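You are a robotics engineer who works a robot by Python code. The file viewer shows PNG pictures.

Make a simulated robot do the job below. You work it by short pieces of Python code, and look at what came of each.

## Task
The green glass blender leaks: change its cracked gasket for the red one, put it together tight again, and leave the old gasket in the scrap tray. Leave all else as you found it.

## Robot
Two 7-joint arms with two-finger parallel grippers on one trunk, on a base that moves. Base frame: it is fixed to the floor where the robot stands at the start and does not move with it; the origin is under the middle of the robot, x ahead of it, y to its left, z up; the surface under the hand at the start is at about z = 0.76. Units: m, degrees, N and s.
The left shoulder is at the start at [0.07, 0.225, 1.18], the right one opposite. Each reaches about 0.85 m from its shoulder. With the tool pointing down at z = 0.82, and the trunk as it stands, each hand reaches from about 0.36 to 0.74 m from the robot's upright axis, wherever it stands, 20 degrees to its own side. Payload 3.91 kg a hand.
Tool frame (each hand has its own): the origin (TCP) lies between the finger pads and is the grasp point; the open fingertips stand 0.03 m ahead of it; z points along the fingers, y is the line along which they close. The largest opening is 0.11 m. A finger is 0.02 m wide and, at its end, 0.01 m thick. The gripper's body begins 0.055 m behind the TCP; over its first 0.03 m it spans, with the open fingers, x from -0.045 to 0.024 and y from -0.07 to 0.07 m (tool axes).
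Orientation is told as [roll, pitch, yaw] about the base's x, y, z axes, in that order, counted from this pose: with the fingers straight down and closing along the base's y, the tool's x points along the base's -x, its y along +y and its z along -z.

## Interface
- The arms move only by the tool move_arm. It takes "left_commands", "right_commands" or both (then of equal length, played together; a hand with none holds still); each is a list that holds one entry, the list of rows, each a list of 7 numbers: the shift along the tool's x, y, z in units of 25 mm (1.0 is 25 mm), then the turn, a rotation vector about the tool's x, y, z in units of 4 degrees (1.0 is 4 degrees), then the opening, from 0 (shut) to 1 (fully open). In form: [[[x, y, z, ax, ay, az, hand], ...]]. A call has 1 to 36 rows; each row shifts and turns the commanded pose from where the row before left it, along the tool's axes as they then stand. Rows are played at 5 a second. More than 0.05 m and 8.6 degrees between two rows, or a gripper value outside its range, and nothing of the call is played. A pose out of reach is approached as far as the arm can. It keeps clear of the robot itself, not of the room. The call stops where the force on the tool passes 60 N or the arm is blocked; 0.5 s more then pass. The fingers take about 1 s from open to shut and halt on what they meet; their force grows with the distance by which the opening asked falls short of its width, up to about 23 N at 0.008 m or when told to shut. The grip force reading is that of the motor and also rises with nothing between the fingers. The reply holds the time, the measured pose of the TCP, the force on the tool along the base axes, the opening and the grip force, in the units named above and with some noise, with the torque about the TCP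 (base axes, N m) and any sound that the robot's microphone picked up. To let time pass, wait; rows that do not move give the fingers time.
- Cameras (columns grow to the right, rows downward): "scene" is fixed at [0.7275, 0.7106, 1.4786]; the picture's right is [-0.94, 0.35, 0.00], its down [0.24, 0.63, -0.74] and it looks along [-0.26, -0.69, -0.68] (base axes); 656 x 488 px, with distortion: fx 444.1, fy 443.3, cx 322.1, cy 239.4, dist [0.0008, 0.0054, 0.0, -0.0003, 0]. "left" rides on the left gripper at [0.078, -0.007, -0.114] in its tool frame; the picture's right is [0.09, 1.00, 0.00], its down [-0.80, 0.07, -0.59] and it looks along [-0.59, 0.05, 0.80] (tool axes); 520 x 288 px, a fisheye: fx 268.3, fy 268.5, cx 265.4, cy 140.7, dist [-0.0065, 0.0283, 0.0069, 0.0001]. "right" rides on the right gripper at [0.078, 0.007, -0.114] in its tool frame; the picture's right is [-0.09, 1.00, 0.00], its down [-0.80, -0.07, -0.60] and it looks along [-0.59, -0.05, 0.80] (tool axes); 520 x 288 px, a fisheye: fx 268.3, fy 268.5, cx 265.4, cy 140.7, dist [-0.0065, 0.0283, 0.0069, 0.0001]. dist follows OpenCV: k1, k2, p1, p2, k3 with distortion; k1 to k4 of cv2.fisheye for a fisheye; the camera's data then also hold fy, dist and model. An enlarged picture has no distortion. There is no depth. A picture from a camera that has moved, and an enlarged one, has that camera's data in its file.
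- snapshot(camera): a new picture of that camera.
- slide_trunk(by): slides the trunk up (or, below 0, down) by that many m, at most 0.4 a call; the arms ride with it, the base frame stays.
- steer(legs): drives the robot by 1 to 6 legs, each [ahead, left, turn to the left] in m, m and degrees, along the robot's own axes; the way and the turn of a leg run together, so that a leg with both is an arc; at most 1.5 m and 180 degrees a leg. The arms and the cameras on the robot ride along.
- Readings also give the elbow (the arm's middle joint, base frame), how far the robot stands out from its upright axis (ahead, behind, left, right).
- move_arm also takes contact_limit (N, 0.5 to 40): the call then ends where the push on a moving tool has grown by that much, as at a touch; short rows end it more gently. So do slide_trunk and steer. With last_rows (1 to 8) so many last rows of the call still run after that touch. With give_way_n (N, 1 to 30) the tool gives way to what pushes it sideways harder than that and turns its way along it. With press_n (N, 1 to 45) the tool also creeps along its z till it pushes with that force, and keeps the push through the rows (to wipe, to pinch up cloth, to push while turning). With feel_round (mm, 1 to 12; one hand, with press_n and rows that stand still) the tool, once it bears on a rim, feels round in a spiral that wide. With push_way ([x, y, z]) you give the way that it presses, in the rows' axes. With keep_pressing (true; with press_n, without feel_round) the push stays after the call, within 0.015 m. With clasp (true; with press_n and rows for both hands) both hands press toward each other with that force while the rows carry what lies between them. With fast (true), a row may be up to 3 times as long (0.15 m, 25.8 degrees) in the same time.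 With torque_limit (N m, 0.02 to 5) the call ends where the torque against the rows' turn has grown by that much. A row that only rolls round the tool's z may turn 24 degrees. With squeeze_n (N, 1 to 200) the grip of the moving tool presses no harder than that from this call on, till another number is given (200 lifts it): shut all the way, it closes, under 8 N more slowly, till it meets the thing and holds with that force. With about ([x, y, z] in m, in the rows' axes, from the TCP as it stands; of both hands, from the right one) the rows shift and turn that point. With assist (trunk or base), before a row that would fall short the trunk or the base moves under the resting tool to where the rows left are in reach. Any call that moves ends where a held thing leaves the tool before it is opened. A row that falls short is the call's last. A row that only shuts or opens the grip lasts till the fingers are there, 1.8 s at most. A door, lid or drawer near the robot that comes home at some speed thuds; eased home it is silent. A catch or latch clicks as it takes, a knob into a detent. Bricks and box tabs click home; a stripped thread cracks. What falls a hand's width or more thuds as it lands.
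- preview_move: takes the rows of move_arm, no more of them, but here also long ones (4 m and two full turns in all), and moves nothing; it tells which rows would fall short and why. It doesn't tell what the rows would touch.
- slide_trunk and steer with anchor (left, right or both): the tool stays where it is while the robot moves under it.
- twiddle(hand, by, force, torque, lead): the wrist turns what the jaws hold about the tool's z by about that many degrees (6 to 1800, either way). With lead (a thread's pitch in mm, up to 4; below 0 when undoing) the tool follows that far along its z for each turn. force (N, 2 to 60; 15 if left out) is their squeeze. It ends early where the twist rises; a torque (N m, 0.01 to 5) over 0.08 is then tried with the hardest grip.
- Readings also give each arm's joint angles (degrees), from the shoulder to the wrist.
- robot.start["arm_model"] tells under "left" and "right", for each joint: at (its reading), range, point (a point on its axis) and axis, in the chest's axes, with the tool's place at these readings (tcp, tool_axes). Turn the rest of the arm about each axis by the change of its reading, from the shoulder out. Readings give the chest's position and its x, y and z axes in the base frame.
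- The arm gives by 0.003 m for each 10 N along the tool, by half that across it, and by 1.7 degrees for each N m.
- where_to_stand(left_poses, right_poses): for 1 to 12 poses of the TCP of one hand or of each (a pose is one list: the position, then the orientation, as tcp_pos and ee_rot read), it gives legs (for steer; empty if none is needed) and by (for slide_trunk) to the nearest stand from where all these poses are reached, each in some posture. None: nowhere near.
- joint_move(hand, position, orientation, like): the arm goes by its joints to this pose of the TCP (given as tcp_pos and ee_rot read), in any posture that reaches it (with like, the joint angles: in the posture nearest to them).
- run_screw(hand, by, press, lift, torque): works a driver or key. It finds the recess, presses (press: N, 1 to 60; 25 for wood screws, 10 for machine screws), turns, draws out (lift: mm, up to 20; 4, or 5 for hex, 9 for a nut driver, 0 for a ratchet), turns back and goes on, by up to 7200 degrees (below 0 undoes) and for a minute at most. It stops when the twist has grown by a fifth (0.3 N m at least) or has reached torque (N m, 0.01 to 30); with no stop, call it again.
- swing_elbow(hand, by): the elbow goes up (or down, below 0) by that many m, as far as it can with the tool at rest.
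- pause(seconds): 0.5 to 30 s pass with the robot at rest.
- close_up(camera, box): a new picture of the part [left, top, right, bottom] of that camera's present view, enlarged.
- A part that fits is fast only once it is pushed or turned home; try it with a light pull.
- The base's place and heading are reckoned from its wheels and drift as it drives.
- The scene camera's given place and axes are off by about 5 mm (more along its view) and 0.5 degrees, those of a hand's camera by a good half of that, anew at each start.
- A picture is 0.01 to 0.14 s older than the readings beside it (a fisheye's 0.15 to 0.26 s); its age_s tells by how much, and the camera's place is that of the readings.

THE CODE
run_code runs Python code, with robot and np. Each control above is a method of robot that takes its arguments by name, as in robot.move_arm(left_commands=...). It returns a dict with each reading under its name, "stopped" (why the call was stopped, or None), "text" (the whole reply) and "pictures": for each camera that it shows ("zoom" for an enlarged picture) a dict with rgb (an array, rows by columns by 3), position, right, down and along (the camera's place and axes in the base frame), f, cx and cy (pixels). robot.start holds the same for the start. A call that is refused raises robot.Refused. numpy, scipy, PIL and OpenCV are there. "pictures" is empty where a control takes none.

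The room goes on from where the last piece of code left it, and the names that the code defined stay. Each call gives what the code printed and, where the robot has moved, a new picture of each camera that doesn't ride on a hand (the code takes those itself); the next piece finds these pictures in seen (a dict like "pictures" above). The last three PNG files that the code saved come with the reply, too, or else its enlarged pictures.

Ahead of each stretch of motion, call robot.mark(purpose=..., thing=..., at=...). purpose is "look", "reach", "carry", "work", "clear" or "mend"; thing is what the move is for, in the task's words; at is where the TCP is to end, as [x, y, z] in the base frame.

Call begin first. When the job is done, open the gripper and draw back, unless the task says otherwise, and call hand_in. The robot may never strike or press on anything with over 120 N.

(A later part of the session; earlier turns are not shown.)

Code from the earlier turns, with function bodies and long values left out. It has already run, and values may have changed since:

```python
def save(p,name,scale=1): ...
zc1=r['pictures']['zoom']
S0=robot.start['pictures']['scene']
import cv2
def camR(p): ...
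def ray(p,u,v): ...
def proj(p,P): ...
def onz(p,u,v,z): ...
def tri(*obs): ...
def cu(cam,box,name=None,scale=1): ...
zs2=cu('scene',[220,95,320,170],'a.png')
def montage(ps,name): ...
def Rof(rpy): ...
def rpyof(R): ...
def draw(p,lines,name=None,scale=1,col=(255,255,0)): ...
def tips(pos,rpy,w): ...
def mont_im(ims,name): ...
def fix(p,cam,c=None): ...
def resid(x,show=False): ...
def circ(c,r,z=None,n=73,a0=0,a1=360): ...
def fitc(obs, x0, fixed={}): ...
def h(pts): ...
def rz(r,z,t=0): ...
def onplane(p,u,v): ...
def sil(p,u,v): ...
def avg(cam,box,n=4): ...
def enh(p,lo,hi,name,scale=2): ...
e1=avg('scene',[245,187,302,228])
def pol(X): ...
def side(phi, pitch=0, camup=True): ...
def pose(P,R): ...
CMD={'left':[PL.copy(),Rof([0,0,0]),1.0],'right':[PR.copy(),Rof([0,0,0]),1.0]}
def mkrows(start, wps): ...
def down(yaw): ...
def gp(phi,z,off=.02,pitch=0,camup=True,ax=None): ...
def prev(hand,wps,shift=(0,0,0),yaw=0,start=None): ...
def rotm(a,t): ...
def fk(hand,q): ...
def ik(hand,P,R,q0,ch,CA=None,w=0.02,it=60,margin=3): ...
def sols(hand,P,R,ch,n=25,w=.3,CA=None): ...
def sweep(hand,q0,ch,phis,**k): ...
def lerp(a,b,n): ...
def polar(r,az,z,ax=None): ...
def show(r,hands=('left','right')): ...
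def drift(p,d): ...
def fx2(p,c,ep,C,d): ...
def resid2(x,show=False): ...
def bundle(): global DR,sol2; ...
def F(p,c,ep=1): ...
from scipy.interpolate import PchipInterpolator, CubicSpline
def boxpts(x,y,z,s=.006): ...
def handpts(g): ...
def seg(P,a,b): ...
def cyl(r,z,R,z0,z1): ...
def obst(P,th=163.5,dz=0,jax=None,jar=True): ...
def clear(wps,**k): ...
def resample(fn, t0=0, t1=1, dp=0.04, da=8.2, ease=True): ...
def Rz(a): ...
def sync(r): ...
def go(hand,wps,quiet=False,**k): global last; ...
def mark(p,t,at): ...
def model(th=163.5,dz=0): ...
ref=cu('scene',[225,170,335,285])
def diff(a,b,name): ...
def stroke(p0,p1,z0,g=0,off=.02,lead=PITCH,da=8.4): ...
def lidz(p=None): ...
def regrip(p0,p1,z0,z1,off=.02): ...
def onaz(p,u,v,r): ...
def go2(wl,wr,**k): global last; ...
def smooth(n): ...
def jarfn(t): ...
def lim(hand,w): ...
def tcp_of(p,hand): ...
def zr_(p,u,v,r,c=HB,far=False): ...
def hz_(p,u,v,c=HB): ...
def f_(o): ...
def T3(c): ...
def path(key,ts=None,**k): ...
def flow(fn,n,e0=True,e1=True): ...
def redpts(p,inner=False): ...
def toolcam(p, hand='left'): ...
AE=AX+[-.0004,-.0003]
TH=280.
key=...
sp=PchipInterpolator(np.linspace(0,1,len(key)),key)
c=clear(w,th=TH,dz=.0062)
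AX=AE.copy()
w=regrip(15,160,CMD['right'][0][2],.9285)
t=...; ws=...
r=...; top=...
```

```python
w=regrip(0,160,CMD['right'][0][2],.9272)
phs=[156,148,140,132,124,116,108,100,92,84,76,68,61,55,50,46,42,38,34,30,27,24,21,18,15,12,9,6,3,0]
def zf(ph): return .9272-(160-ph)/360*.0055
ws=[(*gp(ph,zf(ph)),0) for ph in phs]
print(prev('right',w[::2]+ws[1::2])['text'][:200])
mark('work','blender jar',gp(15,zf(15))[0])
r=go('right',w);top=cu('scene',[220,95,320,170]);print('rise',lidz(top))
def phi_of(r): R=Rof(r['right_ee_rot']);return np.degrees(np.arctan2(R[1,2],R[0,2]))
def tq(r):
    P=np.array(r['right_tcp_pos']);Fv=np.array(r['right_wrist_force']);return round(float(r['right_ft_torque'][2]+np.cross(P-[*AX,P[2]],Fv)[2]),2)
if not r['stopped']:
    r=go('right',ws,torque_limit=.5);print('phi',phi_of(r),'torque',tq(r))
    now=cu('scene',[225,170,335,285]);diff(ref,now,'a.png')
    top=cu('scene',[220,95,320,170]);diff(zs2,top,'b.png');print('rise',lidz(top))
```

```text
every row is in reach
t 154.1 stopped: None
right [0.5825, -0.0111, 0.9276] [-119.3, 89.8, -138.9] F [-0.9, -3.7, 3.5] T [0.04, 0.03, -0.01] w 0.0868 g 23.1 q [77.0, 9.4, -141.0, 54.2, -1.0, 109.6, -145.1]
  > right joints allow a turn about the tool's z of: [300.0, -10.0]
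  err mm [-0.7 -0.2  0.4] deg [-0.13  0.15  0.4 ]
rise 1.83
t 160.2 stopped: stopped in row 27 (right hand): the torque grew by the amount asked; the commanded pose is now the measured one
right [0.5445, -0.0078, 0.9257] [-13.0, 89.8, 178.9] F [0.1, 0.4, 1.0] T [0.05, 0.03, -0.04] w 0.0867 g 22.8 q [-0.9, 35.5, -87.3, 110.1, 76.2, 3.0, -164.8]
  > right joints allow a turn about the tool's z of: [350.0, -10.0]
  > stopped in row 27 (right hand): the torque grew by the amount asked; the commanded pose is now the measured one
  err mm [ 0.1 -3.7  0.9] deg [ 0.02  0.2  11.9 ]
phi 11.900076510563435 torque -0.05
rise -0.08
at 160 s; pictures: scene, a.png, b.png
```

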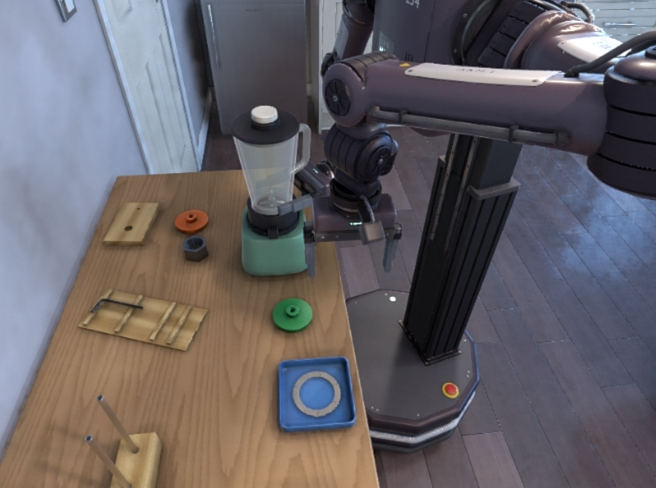

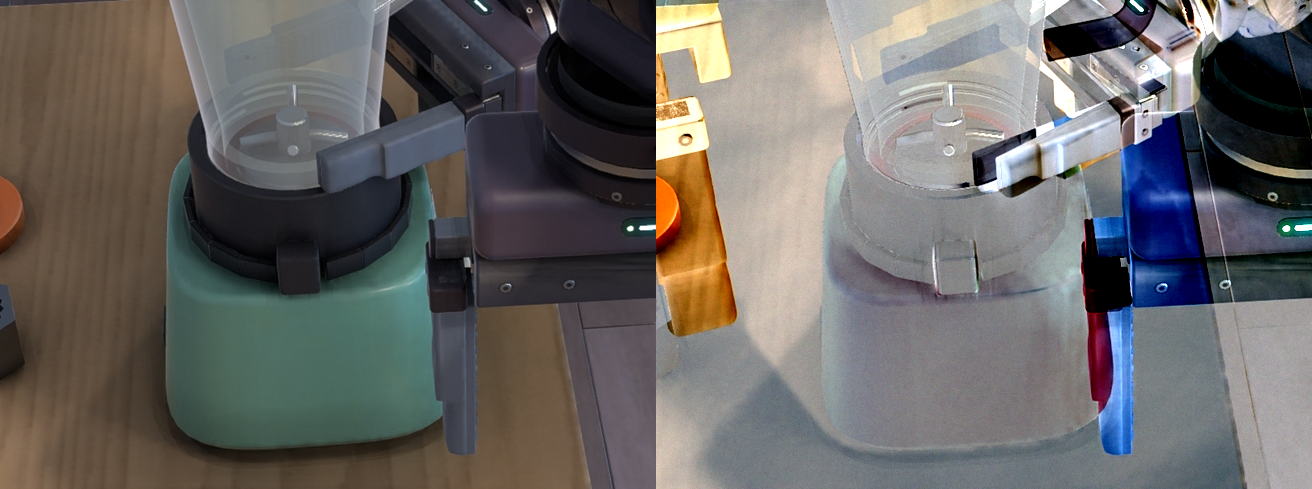

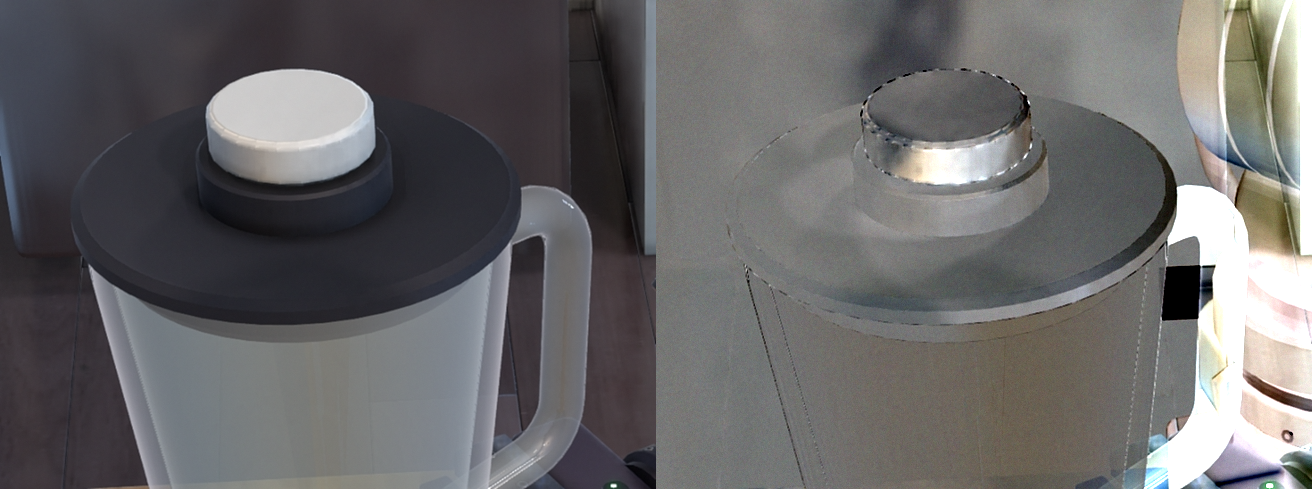

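```python
CMD['right']=[*gp(11.9,.9257),0.]
mark('work','blender jar',gp(8,.925)[0])
r=go('right',[(*gp(ph,z),0) for ph,z in[(11,.9252),(10,.9249),(9,.9247)]],torque_limit=1.1);print('phi',phi_of(r),'torque',tq(r))
now2=cu('scene',[225,170,335,285]);diff(now,now2,'a.png')
top2=cu('scene',[220,95,320,170]);diff(top,top2,'b.png');print('rise',lidz(top2))
```

```text
t 160.9 stopped: None
right [0.5445, -0.0073, 0.9256] [-12.6, 89.9, 177.7] F [1.2, -2.3, 0.9] T [0.0, 0.0, 0.57] w 0.0867 g 22.7 q [-4.5, 33.9, -83.2, 109.9, 74.6, 4.5, -166.4]
  > right joints allow a turn about the tool's z of: [360.0, 0.0]
  err mm [-0.1 -0.1  0.9] deg [0.01 0.1  1.3 ]
phi 10.300018578148528 torque 0.62
rise -0.1
at 161 s; pictures: scene, a.png, b.png
```

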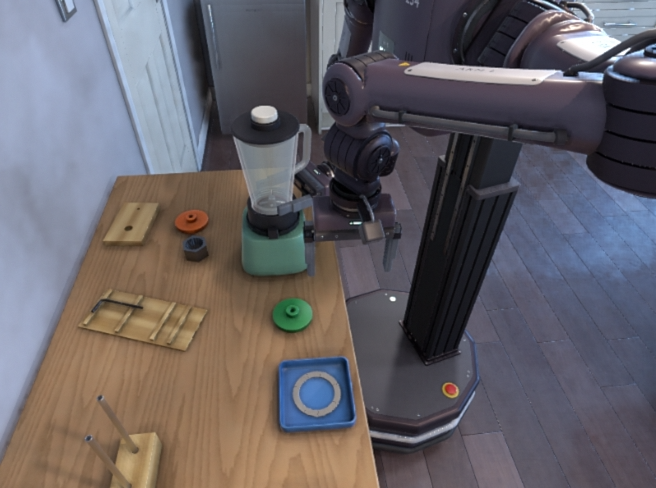

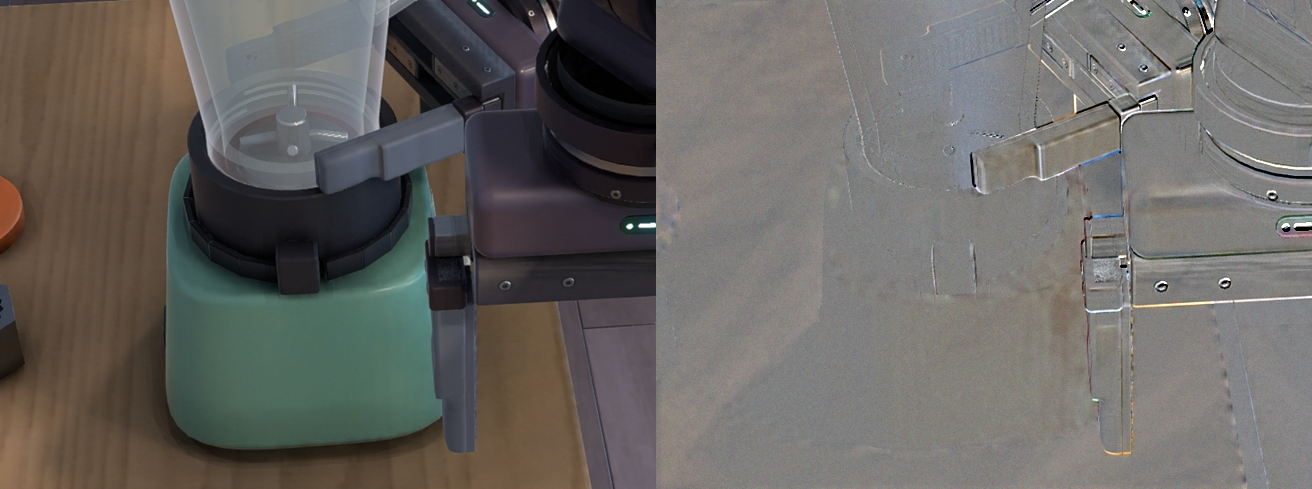

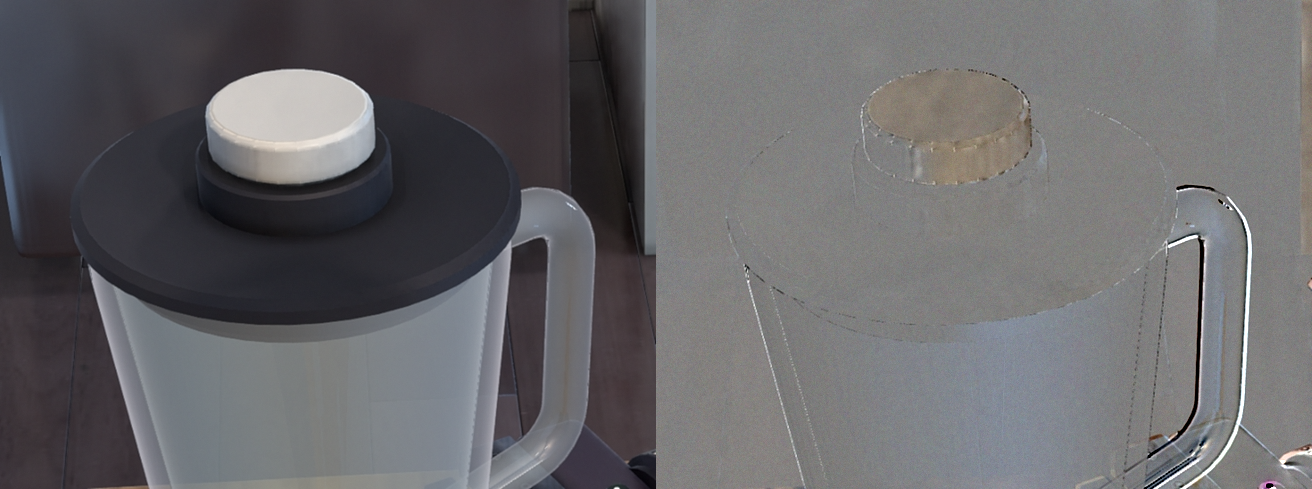

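```python
mark('work','blender jar',gp(6,.9245)[0])
r=go('right',[(*gp(ph,z),0) for ph,z in[(8,.9245),(7,.9243),(6,.9242)]],torque_limit=.6);print('phi',phi_of(r),'torque',tq(r))
now3=cu('scene',[225,170,335,285]);diff(now2,now3,'a.png')
top3=cu('scene',[220,95,320,170]);diff(top2,top3,'b.png');print('rise',lidz(top3))
```

```text
t 161.7 stopped: None
right [0.5438, -0.0081, 0.9249] [-7.1, 89.5, -179.4] F [0.7, -2.5, 2.3] T [0.07, 0.16, 0.69] w 0.0864 g 21.7 q [-9.7, 31.0, -77.6, 109.5, 72.5, 6.6, -168.9]
  > right joints allow a turn about the tool's z of: [360.0, 0.0]
  err mm [-0.7 -1.9  0.7] deg [0.  0.5 1.7]
phi 7.700267597183132 torque 0.74
rise -0.25
at 162 s; pictures: scene, a.png, b.png
```

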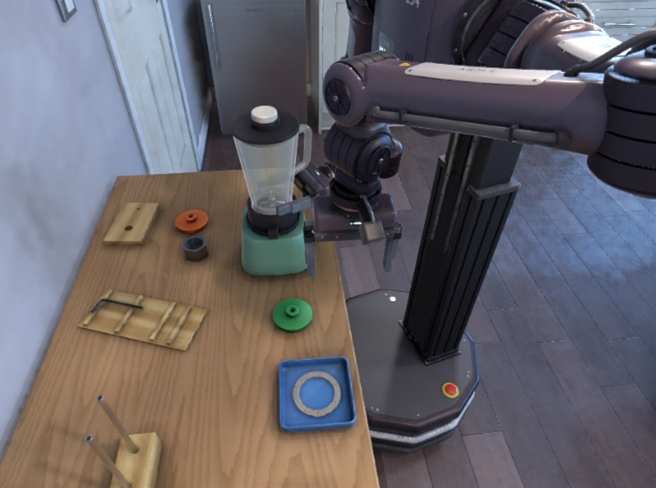

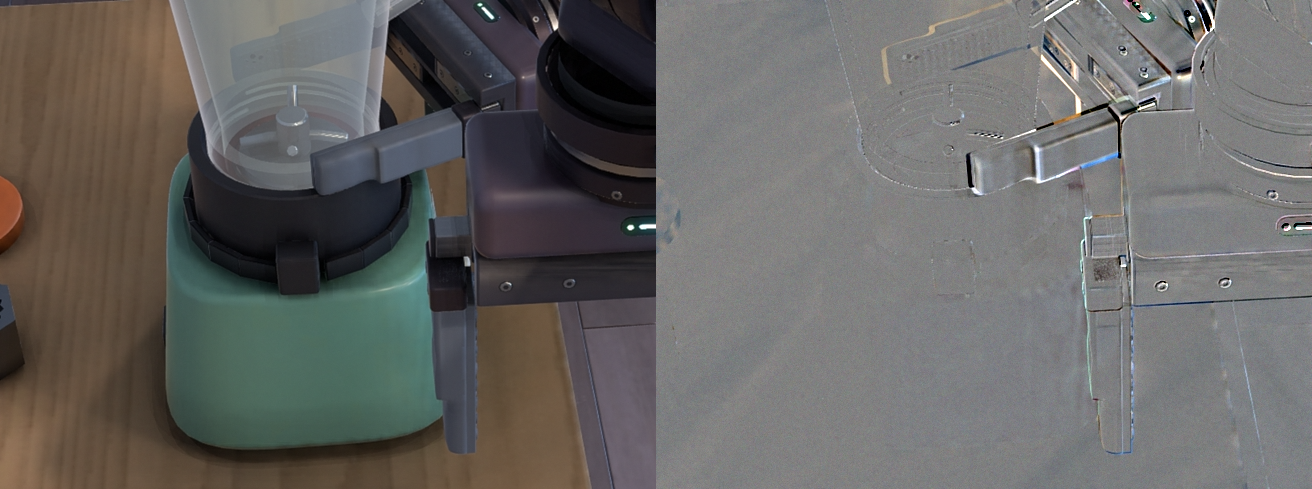

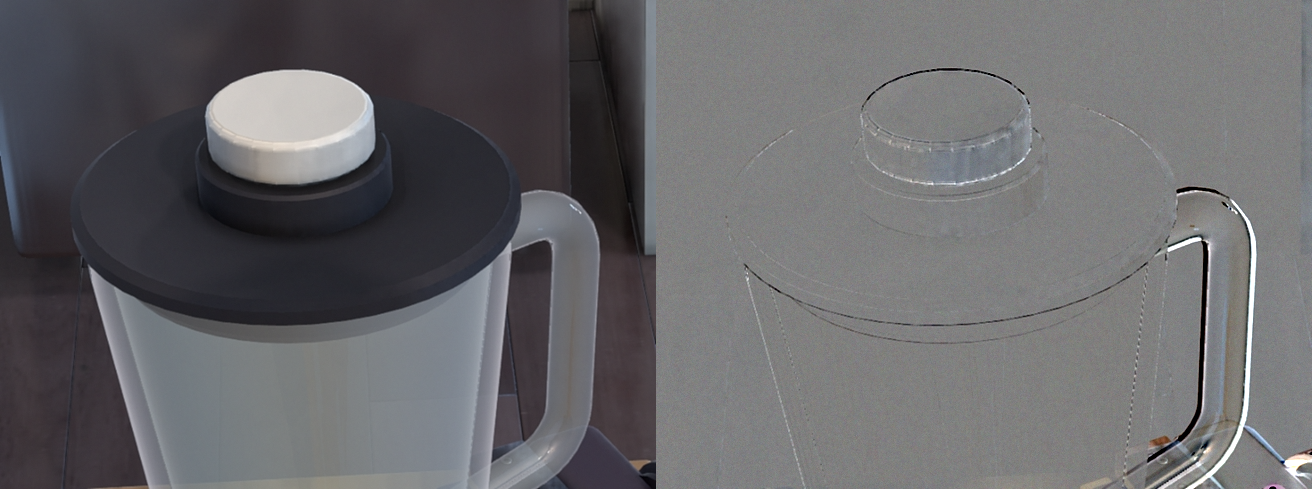

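```python
w=[(*gp(ph,z),0) for ph,z in[(5,.924),(4,.9239),(3,.9238),(2,.9237)]]
print(prev('right',w)['text'][:150])
mark('work','blender jar',w[-1][0])
r=go('right',w,torque_limit=.5);print('phi',phi_of(r),'torque',tq(r))
now4=cu('scene',[225,170,335,285]);diff(now3,now4,'a.png')
top4=cu('scene',[220,95,320,170]);diff(top3,top4,'b.png');print('rise',lidz(top4))
def hedge(p):
    g=p['rgb'].astype(float)[290:330,560:640].mean((0,2));d=-np.diff(g);i=int(np.argmax(d));w_=np.clip(d[i-2:i+3],0,None);u=560+i+.5+(w_*np.arange(-2,3)).sum()/w_.sum()
    o,dd=ray(F(p,'scene'),u,310);n=np.array([-dd[1],dd[0]]);n/=np.linalg.norm(n);dist=(o[:2]-AX)@n
    a0=np.degrees(np.arctan2(n[1],n[0]));c=np.degrees(np.arccos((abs(dist)-.0085)/.098));a0=a0 if dist>0 else a0+180
    return round(u,2),round((a0+c)%360,2)
print([hedge(p) for p in(top,top2,top3,top4)])
```

```text
every row is in reach
t 163.1 stopped: None
right [0.5435, -0.006, 0.9263] [9.2, 89.7, -167.2] F [-0.9, -4.6, 5.1] T [-0.01, 0.03, 0.84] w 0.0863 g 21.6 q [-13.6, 26.3, -73.5, 108.1, 72.7, 8.7, -171.5]
  > right joints allow a turn about the tool's z of: [360.0, 0.0]
  err mm [-0.9 -1.2  2.6] deg [-0.06  0.29  1.6 ]
phi 3.599876043540537 torque 0.93
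rise -0.14
[(np.float64(588.92), np.float64(202.3)), (np.float64(592.33), np.float64(201.34)), (np.float64(596.75), np.float64(200.07)), (np.float64(608.17), np.float64(196.65))]
at 163 s; pictures: scene, a.png, b.png
```

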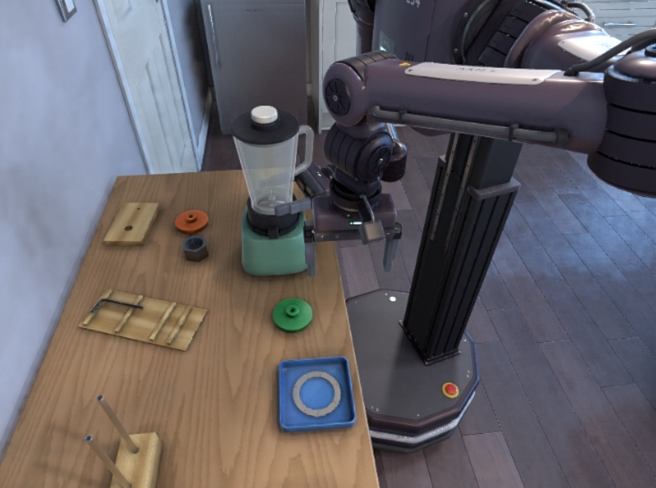

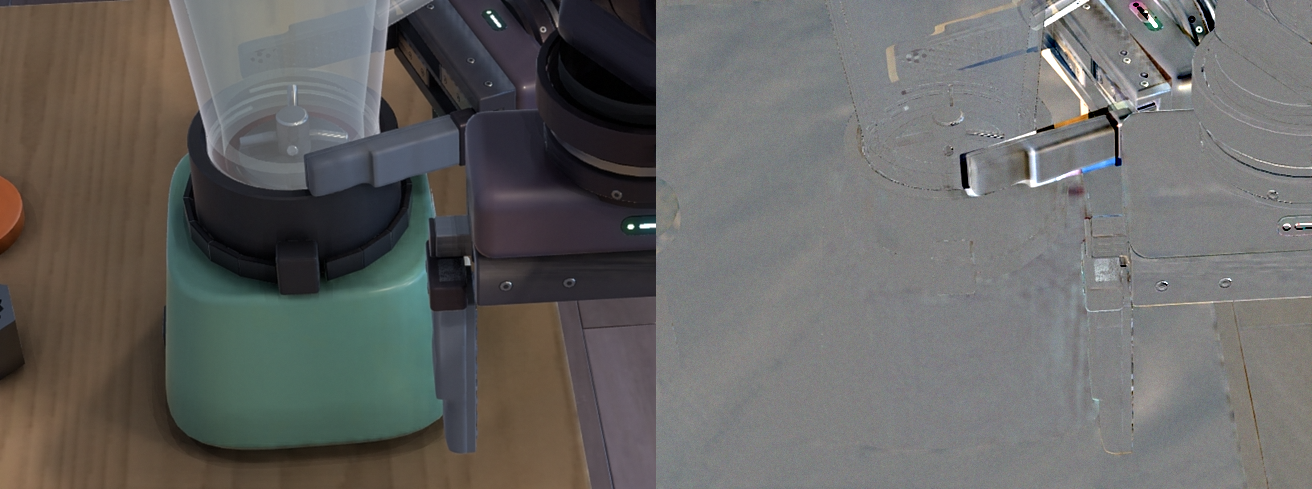

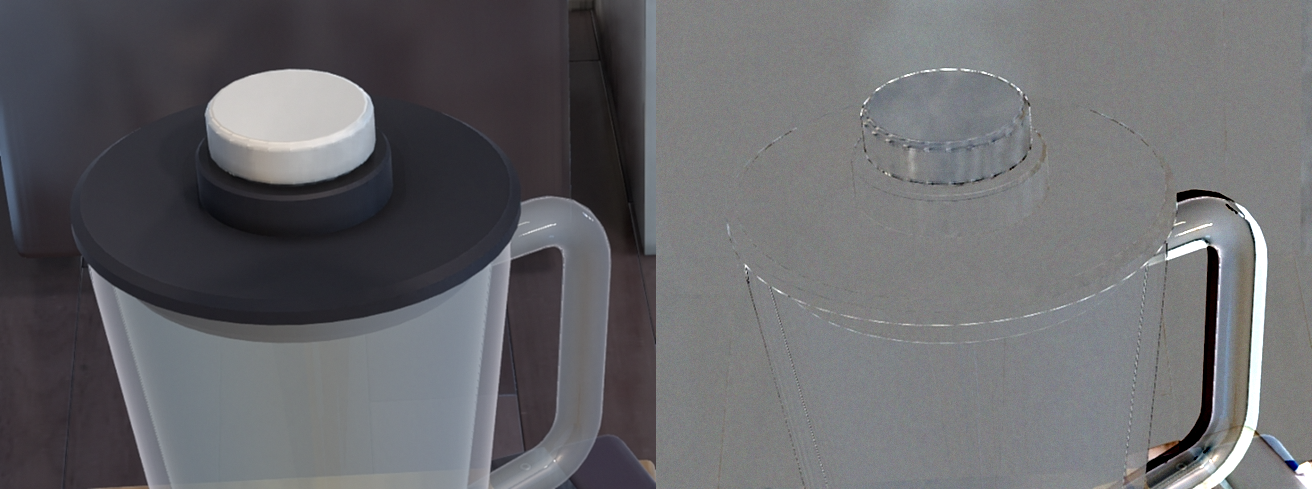

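```python
e5=avg('scene',[245,187,302,228],6);enh(e5,60,150,'a.png')
def shift(a,b,box):
    x0,y0,x1,y1=box
    def prep(p):
        g=cv2.GaussianBlur(p['rgb'].astype('float32').mean(2),(0,0),1.2);g=g-cv2.GaussianBlur(g,(0,0),8);return g[y0:y1,x0:x1].copy()
    W=np.eye(2,3,dtype='float32')
    cc,W=cv2.findTransformECC(prep(a),prep(b),W,cv2.MOTION_TRANSLATION,(3,200,1e-6));return W[:,2].round(2),round(cc,2)
print('collar left-back edge',shift(e1,e5,(10,70,75,230)),'collar right-back',shift(e1,e5,(545,60,605,150)))
z5=avg('scene',[230,175,330,250],6)
print('collar rim front-left',shift(zc1,z5,(105,150,270,290)))
tp=avg('scene',[220,95,320,170],6)
print('lid',shift(zs2,tp,(60,130,430,335)),'cap',shift(zs2,tp,(195,60,385,195)))
print(zs2['f'],zc1['f'])
print(prev('right',[(*gp(ph,.9237),0) for ph in(0,-2,-4,-6)])['text'][:250])
```

```text
collar left-back edge (array([0.15, 0.78], dtype=float32), 0.98) collar right-back (array([ 0.07, -1.69], dtype=float32), 0.94)
collar rim front-left (array([0.12, 0.46], dtype=float32), 0.98)
lid (array([0.06, 0.57], dtype=float32), 0.96) cap (array([-0.01,  0.46], dtype=float32), 0.97)
2888.7 2891.8
every row is in reach
at 163 s; pictures: scene, a.png
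```

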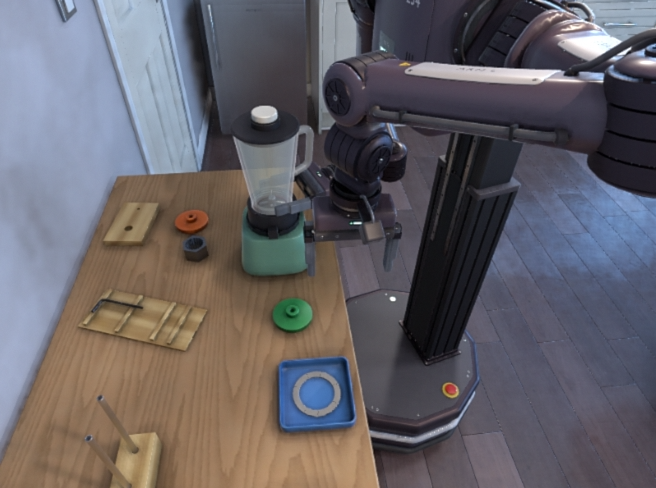

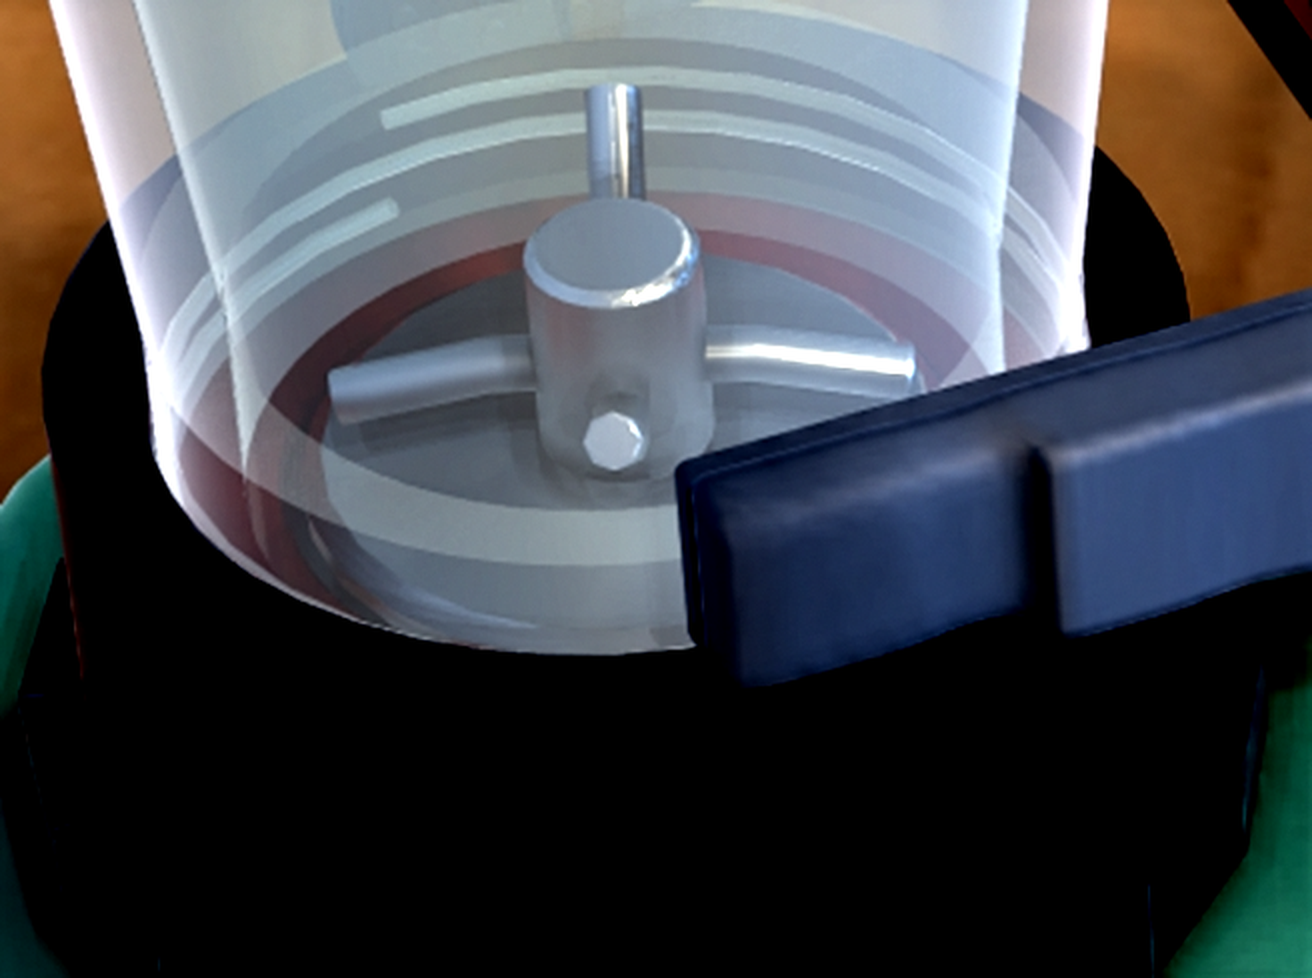

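```python
w=[(*gp(ph,z),0) for ph,z in[(.8,.9236),(-.4,.9235),(-1.6,.9234),(-2.6,.9234),(-3.4,.9234)]]
mark('work','blender jar',w[-1][0])
r=go('right',w,torque_limit=.45);print('phi',phi_of(r),'torque',tq(r))
now5=cu('scene',[225,170,335,285]);diff(now4,now5,'a.png')
top5=cu('scene',[220,95,320,170]);diff(top4,top5,'b.png');print('rise',lidz(top5),hedge(top5))
```

```text
t 164.4 stopped: None
right [0.5427, -0.0033, 0.9255] [84.5, 89.9, -96.7] F [-1.9, -4.8, 4.3] T [-0.08, -0.14, 1.12] w 0.0863 g 21.8 q [-12.6, 22.0, -74.8, 105.0, 78.1, 8.5, -172.3]
  > right joints allow a turn about the tool's z of: [360.0, 0.0]
  err mm [-1.7 -0.4  2.1] deg [-0.1   0.01  2.2 ]
phi -1.2000083256110199 torque 1.23
rise -0.23 (np.float64(622.92), np.float64(191.83))
at 164 s; pictures: scene, a.png, b.png
```

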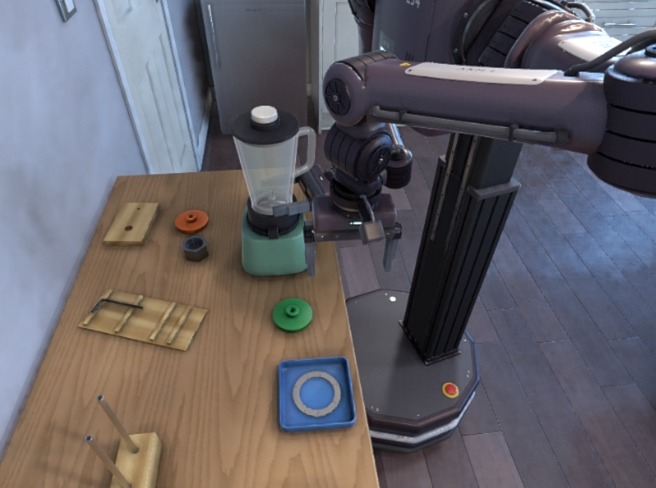

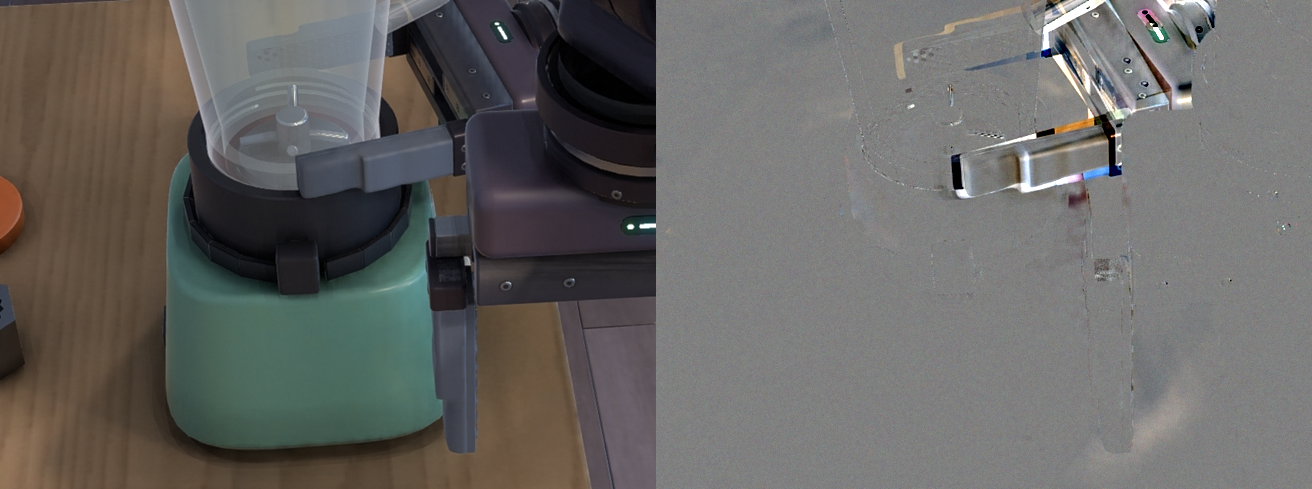

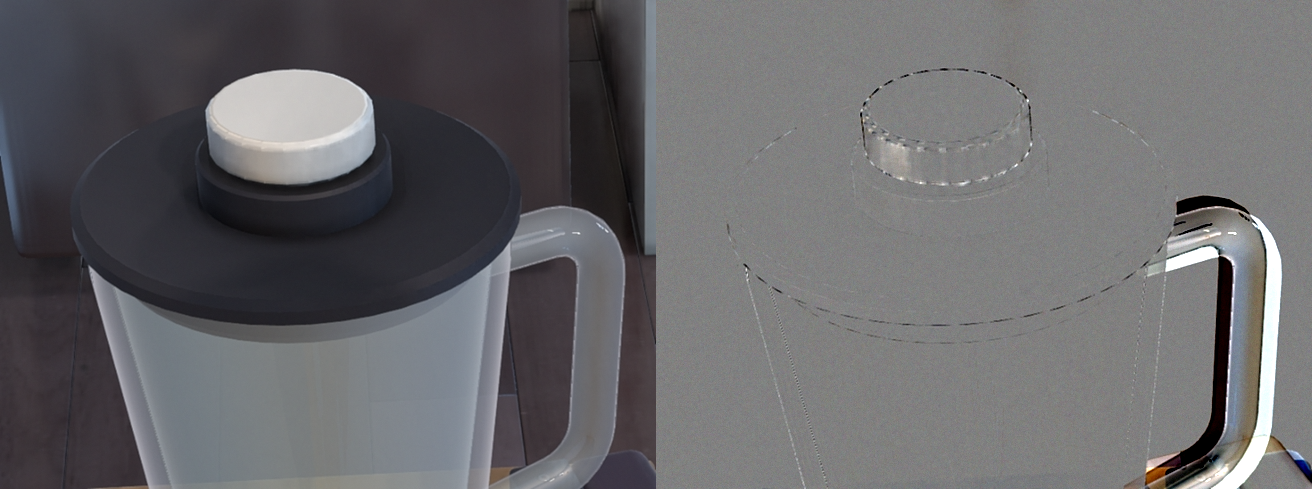

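```python
key=np.array([[-1.5,.9252,.02],[10,.926,.04],[25,.927,.08],[42,.932,.125],[58,.95,.165],[70,.98,.2]])
sp=PchipInterpolator(np.linspace(0,1,len(key)),key)
w=[(*gp(-1.5,.9252),1)]+resample(lambda t:(*gp(*sp(t)),1),dp=.028,da=7)
c=clear(w,th=192,dz=0);print(len(w),c);t=prev('right',w)['text'];print(t)
assert t.startswith('every') and min(v[0] for v in c.values())>.003
mark('clear','blender jar',w[-1][0])
r=go('right',w);show(r,('left',))
fin=avg('scene',[230,175,330,250]);diff(zc1,fin,'a.png')
S1=robot.snapshot(camera='scene')['pictures']['scene'];diff(S0,S1,'b.png')
fr=cu('right',[190,20,340,170],'c.png',2);print('rise',lidz())
```

```text
13 {('fing', 'collar'): (0.0037, 0), ('fing', 'jar'): (0.0102, 1), ('body', 'collar'): (0.0111, 0), ('body', 'base'): (0.0122, 0), ('body', 'handle'): (0.0058, 0), ('cam', 'handle'): (0.0179, 0), ('fing', 'handle'): (0.024, 6)}
every row is in reach
t 167.9 stopped: None
right [0.4962, -0.1937, 0.9801] [-76.0, 89.8, 174.1] F [0.8, 1.4, 0.9] T [0.0, -0.03, -0.01] w 0.1101 g 0.1 q [-0.9, 92.7, -70.2, 113.2, 37.9, 56.8, -126.7]
  > right joints allow a turn about the tool's z of: [300.0, -40.0]
  err mm [ 0.2 -1.7  0.1] deg [0.02 0.2  0.1 ]
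t 167.9 stopped: None
left [0.5182, 0.2884, 1.011] [0.0, -0.1, -105.7] F [0.4, -1.3, 0.2] T [-0.01, -0.04, -0.01] w 0.1085 g 0.1 q [120.3, 66.0, -124.9, 139.9, -76.4, 2.5, 55.0]
  > right joints allow a turn about the tool's z of: [300.0, -40.0]
rise -0.28
at 168 s; pictures: scene, a.png, b.png, c.png
```

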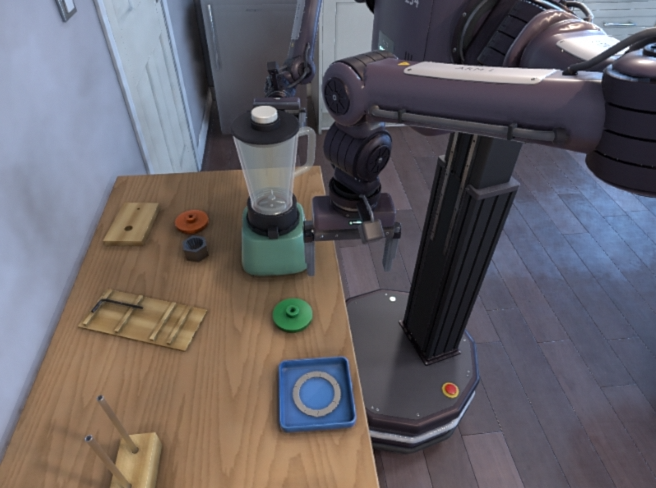

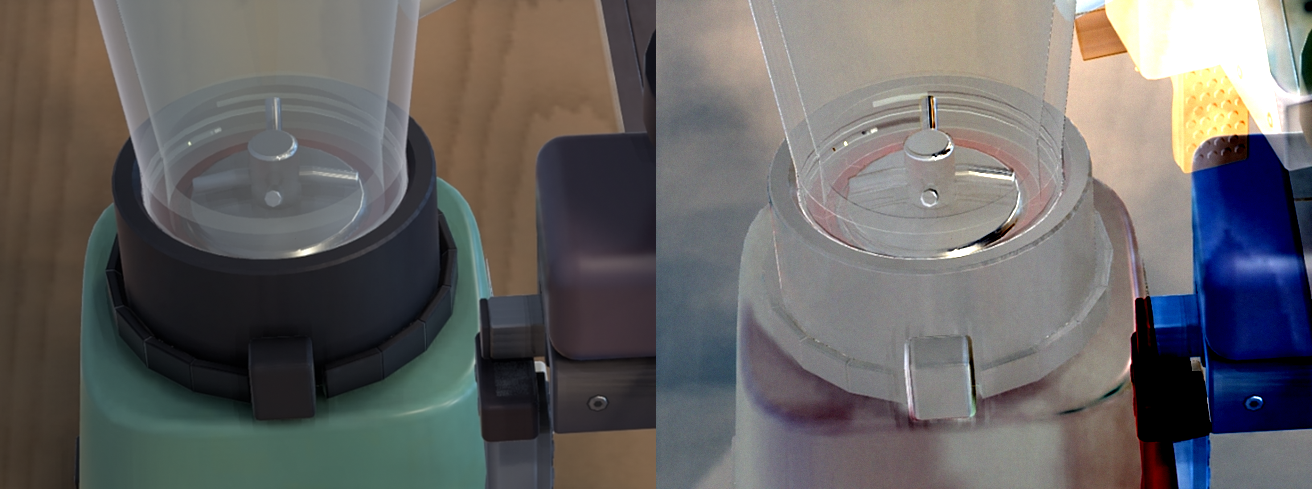

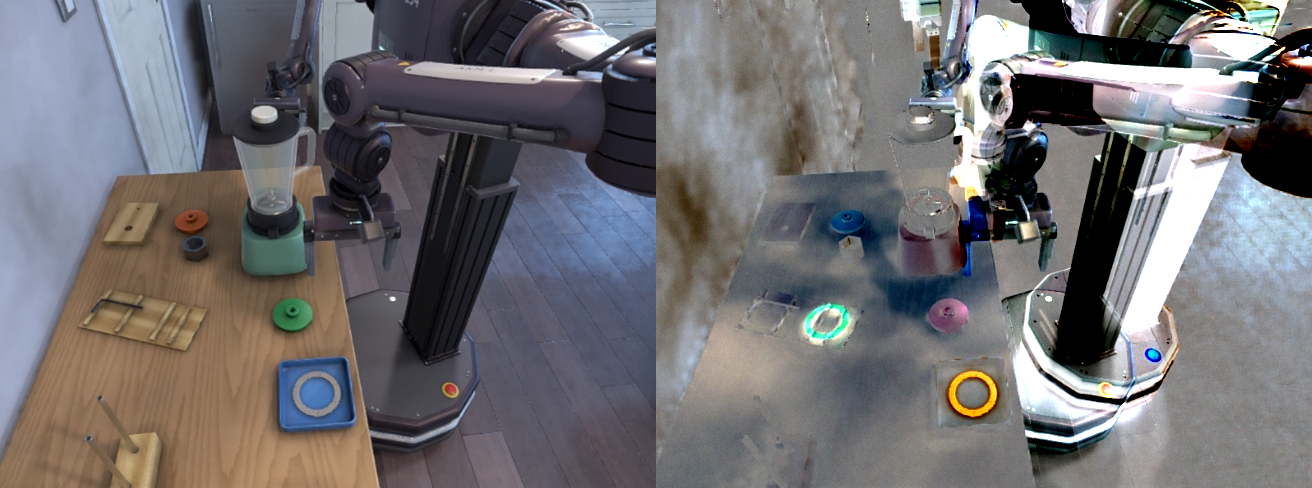

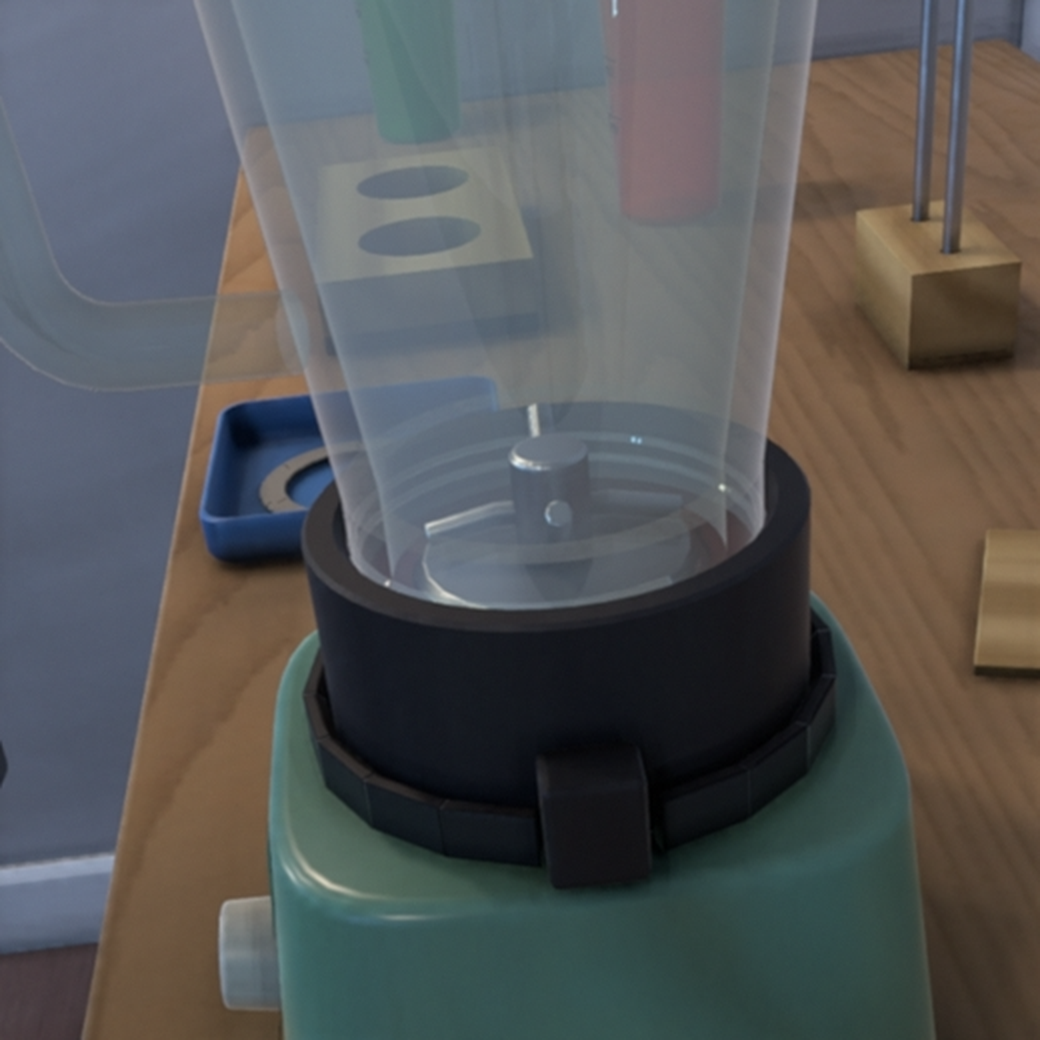

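Request:
hand_in()

```text
Handed in.
```

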